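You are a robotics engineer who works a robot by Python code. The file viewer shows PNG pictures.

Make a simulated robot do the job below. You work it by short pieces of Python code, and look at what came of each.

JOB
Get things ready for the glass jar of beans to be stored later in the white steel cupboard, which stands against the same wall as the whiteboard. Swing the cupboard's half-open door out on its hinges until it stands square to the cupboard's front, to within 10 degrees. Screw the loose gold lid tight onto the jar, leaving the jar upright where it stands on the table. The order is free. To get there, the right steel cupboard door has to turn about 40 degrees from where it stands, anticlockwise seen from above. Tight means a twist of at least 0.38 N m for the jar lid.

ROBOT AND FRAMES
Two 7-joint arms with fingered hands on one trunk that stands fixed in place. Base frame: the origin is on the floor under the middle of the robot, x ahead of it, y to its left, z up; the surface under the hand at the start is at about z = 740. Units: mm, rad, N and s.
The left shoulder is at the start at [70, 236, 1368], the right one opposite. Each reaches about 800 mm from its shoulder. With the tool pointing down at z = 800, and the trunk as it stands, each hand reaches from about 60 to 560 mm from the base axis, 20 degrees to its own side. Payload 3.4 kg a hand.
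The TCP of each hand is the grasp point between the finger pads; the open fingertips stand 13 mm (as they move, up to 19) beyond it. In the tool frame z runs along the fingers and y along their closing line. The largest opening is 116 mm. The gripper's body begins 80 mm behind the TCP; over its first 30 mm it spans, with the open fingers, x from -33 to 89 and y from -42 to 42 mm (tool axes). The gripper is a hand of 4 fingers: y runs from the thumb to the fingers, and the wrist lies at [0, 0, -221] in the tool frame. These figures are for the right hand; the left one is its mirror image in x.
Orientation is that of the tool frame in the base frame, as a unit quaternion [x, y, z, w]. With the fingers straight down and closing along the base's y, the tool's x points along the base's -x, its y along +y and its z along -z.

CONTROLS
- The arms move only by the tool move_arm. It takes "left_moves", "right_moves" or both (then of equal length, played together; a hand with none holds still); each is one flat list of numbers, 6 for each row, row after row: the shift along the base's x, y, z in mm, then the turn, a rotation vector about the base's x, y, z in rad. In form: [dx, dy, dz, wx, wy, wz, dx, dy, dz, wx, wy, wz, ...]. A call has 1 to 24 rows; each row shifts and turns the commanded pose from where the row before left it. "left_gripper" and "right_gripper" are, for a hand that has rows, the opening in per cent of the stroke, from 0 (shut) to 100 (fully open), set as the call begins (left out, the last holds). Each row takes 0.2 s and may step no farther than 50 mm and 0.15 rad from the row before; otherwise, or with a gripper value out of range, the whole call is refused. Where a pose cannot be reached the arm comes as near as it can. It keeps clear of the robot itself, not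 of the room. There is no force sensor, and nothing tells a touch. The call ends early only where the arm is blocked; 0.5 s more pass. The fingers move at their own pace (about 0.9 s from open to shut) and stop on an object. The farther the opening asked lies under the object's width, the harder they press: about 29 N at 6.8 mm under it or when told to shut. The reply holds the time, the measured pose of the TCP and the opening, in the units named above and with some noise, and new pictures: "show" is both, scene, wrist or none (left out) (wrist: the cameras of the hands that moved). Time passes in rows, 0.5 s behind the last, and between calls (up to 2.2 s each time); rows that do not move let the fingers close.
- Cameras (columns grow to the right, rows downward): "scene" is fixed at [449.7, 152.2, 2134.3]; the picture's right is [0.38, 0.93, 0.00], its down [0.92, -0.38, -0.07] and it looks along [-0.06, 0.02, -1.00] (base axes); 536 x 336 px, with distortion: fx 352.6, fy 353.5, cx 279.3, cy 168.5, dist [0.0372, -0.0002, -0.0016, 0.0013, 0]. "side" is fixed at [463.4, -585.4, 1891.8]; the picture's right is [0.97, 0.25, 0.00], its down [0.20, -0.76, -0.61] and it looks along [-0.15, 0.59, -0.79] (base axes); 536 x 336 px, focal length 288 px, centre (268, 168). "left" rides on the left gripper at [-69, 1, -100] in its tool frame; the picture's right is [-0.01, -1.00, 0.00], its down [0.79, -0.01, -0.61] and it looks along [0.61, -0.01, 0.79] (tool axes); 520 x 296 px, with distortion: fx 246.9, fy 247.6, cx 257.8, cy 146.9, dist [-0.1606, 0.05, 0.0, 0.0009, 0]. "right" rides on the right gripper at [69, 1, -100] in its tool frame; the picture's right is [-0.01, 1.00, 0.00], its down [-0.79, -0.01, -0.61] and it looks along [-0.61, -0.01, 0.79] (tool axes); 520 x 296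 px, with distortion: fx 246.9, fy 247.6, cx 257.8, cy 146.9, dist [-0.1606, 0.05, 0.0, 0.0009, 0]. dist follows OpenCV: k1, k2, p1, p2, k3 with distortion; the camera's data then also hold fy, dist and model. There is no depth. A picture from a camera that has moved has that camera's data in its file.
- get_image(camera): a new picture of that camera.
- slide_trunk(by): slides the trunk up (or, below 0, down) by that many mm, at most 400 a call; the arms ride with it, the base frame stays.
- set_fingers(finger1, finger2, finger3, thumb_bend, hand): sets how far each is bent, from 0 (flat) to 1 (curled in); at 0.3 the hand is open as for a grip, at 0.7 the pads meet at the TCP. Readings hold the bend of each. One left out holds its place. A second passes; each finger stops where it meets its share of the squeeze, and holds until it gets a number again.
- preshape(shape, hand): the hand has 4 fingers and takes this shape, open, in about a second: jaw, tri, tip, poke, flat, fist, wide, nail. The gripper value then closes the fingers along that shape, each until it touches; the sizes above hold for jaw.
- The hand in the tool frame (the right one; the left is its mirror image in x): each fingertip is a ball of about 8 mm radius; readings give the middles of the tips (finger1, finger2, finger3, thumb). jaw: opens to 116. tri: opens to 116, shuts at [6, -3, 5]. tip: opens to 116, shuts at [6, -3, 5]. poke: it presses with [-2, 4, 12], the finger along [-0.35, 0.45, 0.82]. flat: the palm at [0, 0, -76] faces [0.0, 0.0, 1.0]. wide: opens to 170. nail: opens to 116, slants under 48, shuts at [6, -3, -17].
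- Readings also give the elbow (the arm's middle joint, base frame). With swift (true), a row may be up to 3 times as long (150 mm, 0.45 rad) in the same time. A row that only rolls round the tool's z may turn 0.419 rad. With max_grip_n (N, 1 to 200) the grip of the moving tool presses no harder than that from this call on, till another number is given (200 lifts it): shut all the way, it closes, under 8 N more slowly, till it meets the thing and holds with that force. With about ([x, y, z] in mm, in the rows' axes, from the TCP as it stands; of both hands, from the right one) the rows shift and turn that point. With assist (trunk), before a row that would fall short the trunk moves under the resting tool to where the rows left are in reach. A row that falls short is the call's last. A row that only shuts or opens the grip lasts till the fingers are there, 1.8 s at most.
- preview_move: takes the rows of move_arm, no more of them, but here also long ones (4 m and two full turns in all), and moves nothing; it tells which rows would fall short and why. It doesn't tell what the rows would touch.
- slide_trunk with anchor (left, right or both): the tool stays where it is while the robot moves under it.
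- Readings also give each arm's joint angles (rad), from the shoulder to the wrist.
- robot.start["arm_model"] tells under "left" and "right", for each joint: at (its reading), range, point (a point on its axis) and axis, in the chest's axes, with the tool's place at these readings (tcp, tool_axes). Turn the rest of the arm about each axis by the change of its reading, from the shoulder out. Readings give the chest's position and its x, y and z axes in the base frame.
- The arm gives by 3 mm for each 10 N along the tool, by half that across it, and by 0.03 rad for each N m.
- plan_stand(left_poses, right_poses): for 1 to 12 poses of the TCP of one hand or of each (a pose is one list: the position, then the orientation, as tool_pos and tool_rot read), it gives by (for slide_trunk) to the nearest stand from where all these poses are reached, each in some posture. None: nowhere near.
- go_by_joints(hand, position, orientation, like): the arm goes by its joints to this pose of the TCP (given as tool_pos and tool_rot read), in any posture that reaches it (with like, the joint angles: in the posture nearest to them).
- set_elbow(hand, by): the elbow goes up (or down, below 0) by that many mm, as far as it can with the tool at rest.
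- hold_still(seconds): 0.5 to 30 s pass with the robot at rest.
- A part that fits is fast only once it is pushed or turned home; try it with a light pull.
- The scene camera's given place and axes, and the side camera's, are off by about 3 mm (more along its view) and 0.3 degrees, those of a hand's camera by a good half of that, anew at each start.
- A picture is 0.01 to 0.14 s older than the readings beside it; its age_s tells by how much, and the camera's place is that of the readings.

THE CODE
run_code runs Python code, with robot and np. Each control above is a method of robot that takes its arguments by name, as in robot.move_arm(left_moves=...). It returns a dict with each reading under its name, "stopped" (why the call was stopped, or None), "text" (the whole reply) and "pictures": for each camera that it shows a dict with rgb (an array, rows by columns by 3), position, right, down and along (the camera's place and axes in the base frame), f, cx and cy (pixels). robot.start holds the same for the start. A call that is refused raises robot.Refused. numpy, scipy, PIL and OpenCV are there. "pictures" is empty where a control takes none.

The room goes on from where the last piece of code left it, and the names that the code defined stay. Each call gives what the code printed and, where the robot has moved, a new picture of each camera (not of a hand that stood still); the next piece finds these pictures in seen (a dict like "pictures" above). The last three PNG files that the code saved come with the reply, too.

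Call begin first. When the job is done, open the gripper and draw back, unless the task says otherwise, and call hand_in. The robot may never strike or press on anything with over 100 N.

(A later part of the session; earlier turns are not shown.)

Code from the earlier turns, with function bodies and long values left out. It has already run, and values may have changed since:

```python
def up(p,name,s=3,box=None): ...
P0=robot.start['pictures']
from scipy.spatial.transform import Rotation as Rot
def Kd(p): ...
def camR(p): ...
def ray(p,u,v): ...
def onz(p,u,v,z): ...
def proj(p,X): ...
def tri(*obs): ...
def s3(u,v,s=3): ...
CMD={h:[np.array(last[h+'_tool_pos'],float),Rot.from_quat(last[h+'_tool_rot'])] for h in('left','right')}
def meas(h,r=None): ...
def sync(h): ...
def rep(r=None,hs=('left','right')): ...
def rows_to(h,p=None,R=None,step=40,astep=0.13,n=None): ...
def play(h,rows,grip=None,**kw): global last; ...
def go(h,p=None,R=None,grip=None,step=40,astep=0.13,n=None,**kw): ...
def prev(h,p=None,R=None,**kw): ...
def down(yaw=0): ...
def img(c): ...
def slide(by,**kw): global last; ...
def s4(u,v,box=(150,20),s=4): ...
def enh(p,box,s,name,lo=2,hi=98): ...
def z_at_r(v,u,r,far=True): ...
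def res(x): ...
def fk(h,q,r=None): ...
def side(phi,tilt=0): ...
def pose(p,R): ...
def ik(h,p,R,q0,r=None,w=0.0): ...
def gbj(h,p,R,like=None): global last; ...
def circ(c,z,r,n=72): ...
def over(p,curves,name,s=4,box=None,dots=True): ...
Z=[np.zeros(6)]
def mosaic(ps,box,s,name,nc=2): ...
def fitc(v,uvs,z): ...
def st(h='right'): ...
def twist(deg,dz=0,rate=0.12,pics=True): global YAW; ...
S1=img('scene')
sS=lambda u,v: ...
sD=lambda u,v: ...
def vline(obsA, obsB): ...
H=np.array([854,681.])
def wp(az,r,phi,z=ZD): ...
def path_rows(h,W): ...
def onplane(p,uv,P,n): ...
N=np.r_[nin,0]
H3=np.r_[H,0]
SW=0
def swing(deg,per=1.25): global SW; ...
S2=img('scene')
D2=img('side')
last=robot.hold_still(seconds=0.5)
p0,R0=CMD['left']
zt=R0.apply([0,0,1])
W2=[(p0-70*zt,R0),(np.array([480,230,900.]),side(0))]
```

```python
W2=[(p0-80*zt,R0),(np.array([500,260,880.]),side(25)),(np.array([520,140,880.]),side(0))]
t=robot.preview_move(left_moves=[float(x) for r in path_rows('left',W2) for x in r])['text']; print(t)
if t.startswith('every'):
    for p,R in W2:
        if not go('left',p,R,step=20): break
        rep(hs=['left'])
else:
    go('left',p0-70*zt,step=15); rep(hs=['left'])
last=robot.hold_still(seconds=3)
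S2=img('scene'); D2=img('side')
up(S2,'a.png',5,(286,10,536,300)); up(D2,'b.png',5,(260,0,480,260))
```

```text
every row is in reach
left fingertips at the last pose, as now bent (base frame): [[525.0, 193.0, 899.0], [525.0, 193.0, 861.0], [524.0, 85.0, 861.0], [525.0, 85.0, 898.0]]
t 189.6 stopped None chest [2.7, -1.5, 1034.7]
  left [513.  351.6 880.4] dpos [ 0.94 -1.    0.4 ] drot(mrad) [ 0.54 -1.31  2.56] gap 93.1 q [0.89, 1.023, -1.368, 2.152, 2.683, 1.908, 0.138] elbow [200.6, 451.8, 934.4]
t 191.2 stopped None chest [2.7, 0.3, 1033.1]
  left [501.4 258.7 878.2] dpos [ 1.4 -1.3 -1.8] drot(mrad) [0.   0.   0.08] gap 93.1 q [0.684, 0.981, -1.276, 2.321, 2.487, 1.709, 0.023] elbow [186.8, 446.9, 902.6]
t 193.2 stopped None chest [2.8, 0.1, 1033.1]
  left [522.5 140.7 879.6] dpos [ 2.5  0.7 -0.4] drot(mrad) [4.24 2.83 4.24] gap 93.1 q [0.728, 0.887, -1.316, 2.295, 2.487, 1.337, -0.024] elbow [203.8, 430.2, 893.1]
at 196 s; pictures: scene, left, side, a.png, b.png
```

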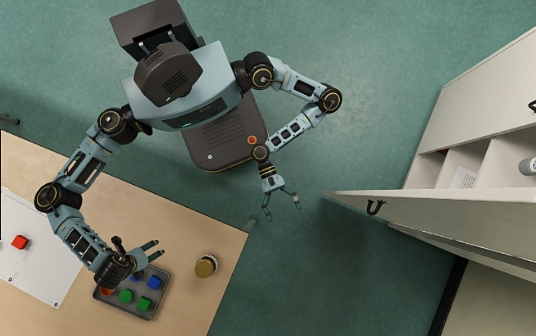

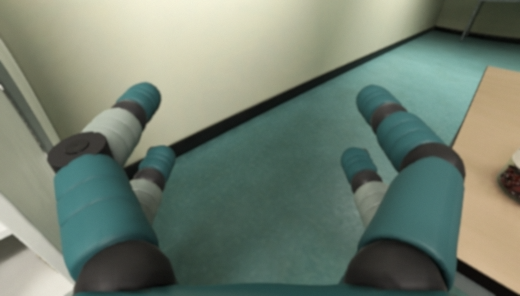

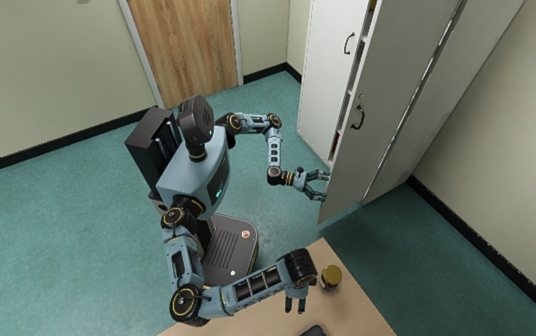

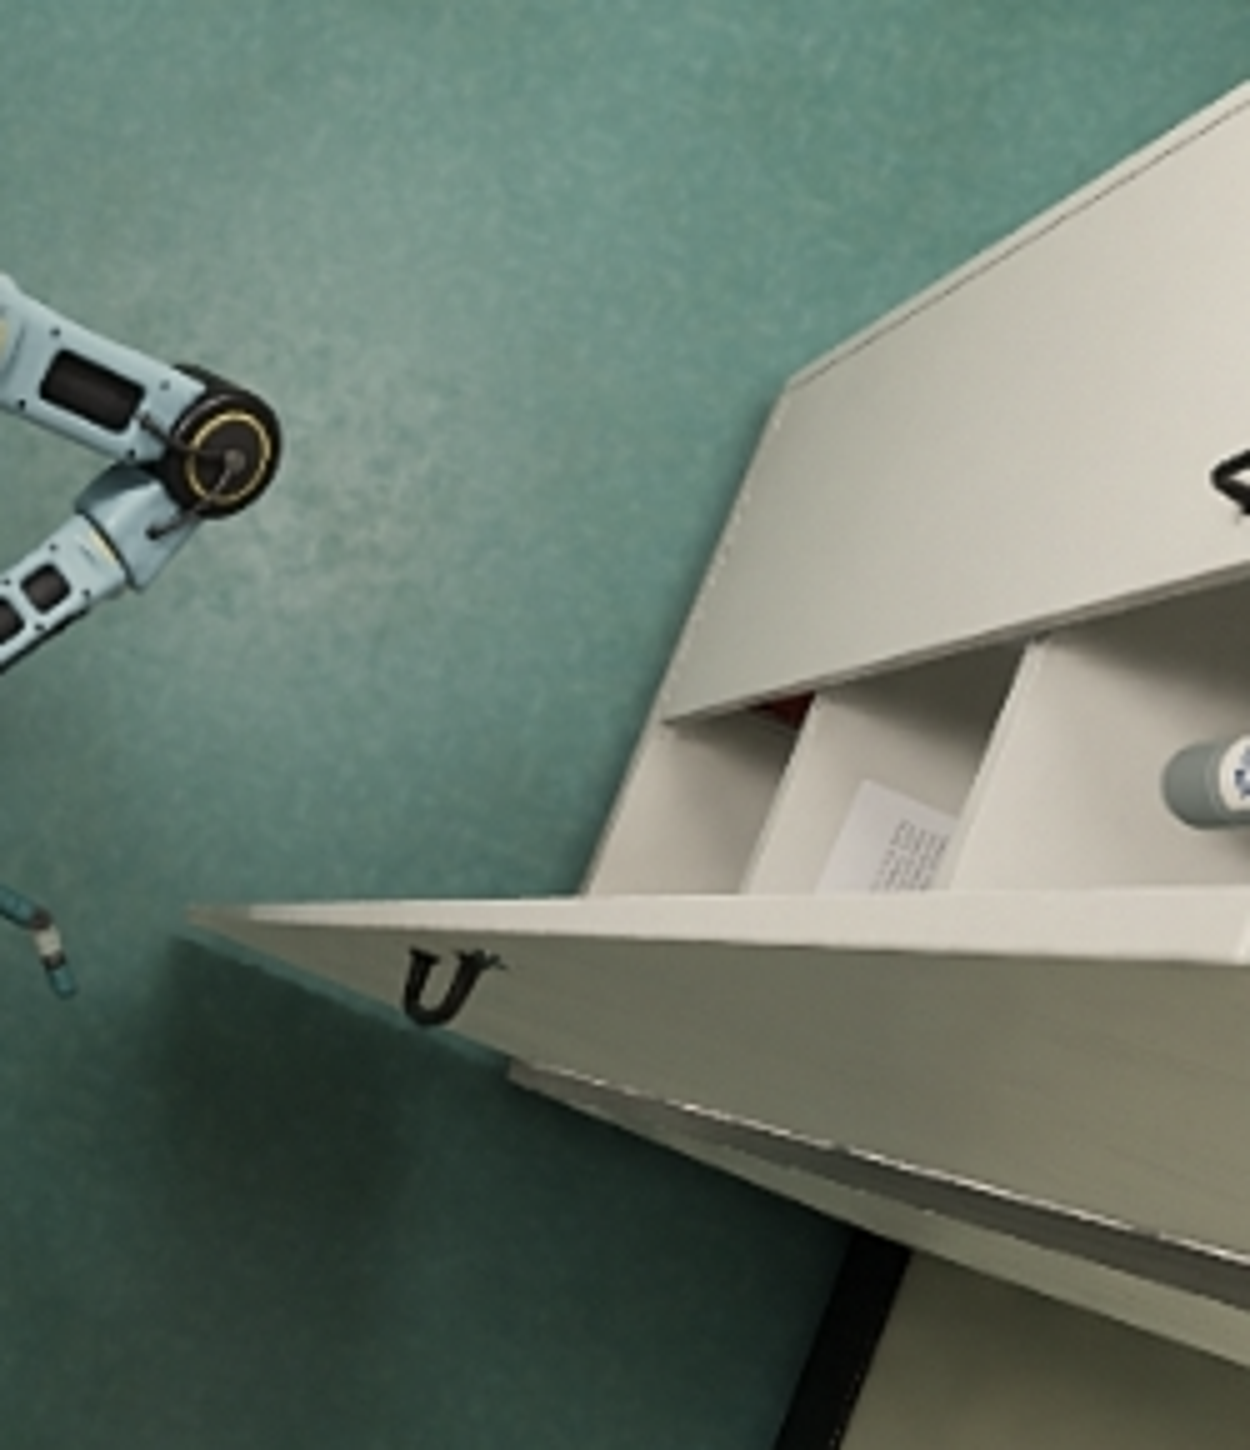

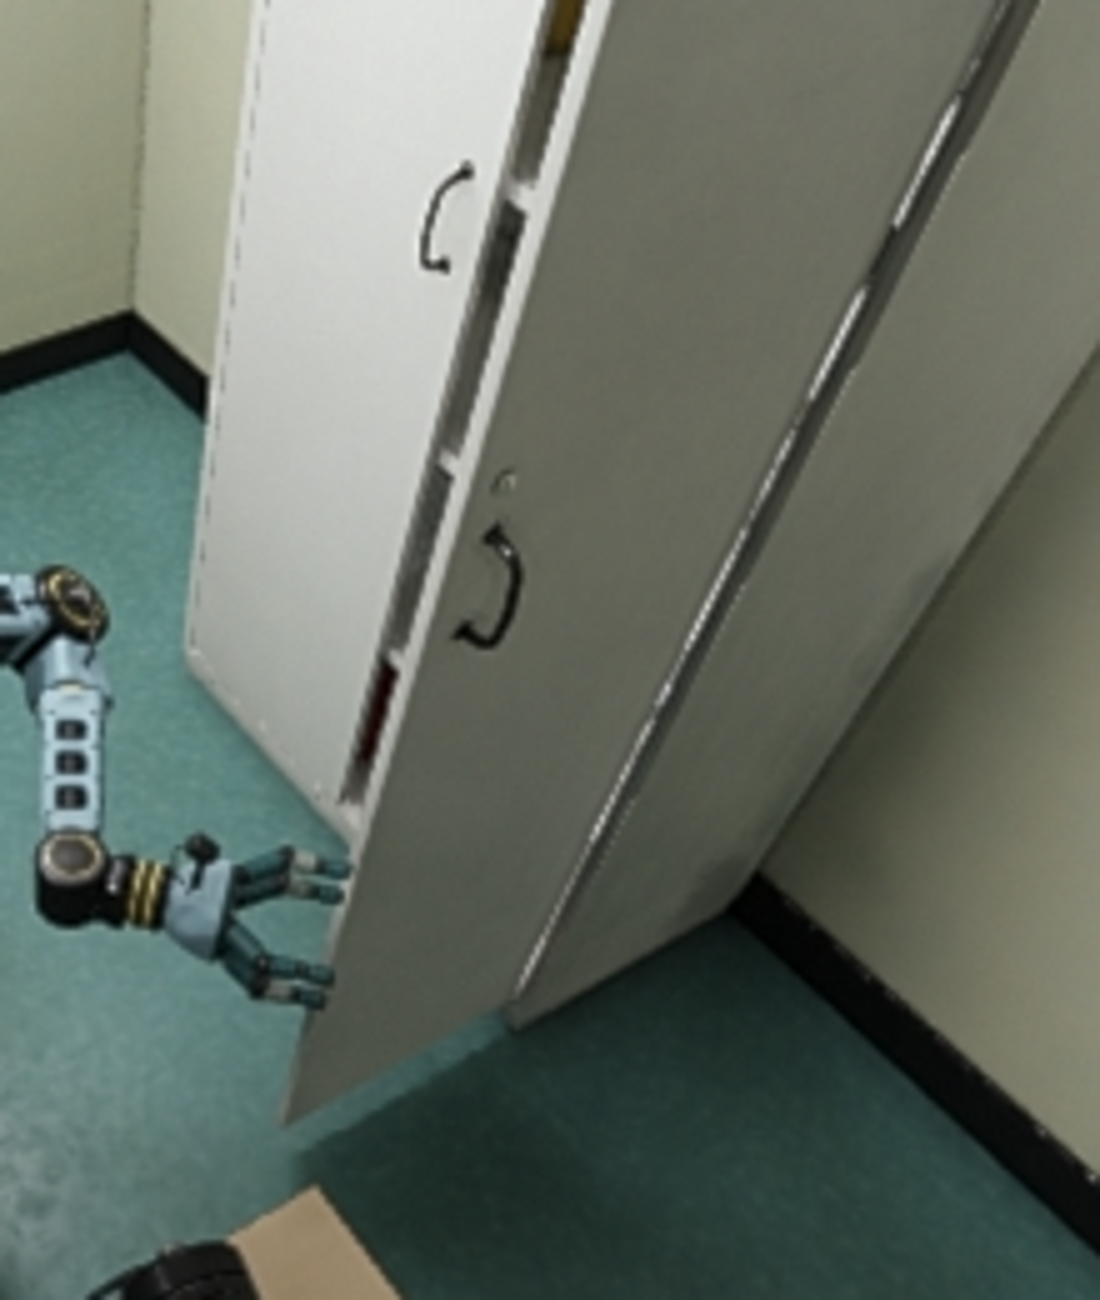

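```python
sS=lambda u,v:(S2,*s4(u,v,(286,10),5)); sD=lambda u,v:(D2,*s4(u,v,(260,0),5))
F,e1=tri(sS(187,920),sD(287,1126)); Hb,e2=tri(sS(525,1063),sD(511,998))
A=onz(*sS(790,385),0); Bc=onz(*sS(508,1080),0)
ad=np.degrees(np.arctan2(*(F-Hb)[[1,0]]))%360; af=np.degrees(np.arctan2(*(A-Bc)[[1,0]]))%360
print(F,e1,Hb,e2,'door',ad,'front',af,'open',ad-af)
play('left',Z*2,grip=100); play('right',Z*2,grip=100)
go('right',[470,-340,970]); 
S3=img('scene'); D3=img('side')
print('jar lid now',tri((S3,205,268),(D3,332,274)))
mosaic([P0['side'],D3,S1,S3],(0,0,536,336),2,'a.png',2); rep()
```

```text
[559.17 383.84  70.42] [2.5, 2.5] [856.23 684.49  54.64] [2.8, 2.8] door 225.3441460367961 front 134.73531945813167 open 90.60882657866443
jar lid now (array([ 602.42, -201.72,  831.25]), [0.5, 0.5])
t 199.0 stopped None chest [2.8, 0.1, 1033.1]
  left [522.7 140.7 879.5] dpos [ 2.7  0.7 -0.5] drot(mrad) [ 4.24  5.66 -1.41] gap 115.8 q [0.728, 0.888, -1.316, 2.295, 2.487, 1.332, -0.023] elbow [205.2, 430.2, 893.7]
  right [ 466.8 -342.1  967.2] dpos [-3.2 -2.1 -2.8] drot(mrad) [-3.79 -2.37 -3.79] gap 116.1 q [1.792, 1.103, -1.374, 1.639, -1.442, 1.955, 1.953] elbow [211.3, -468.4, 1071.6]
at 199 s; pictures: scene, right, left, side
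```

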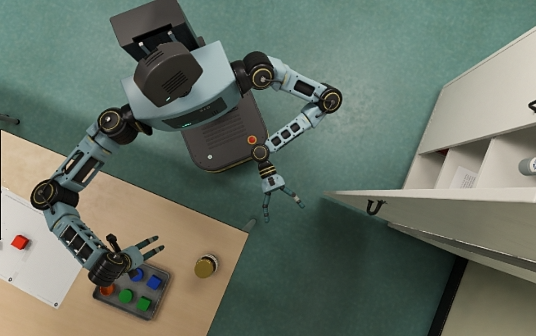

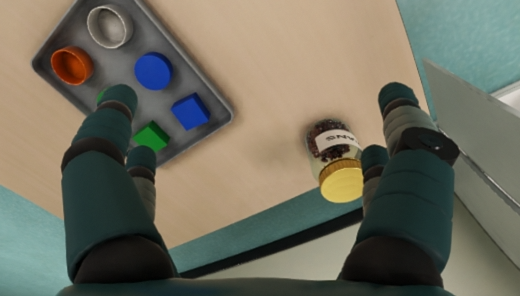

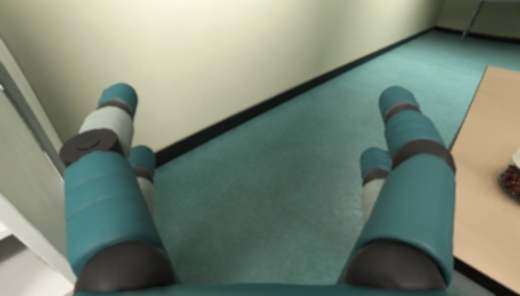

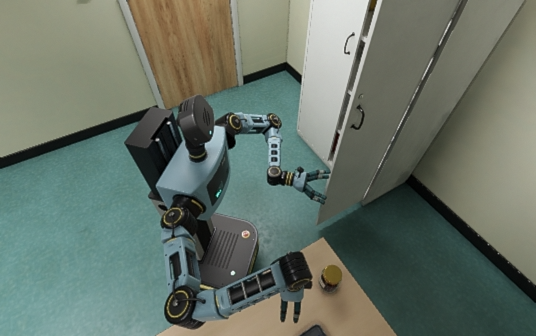

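Request:
hand_in()

```text
Handed in.
```

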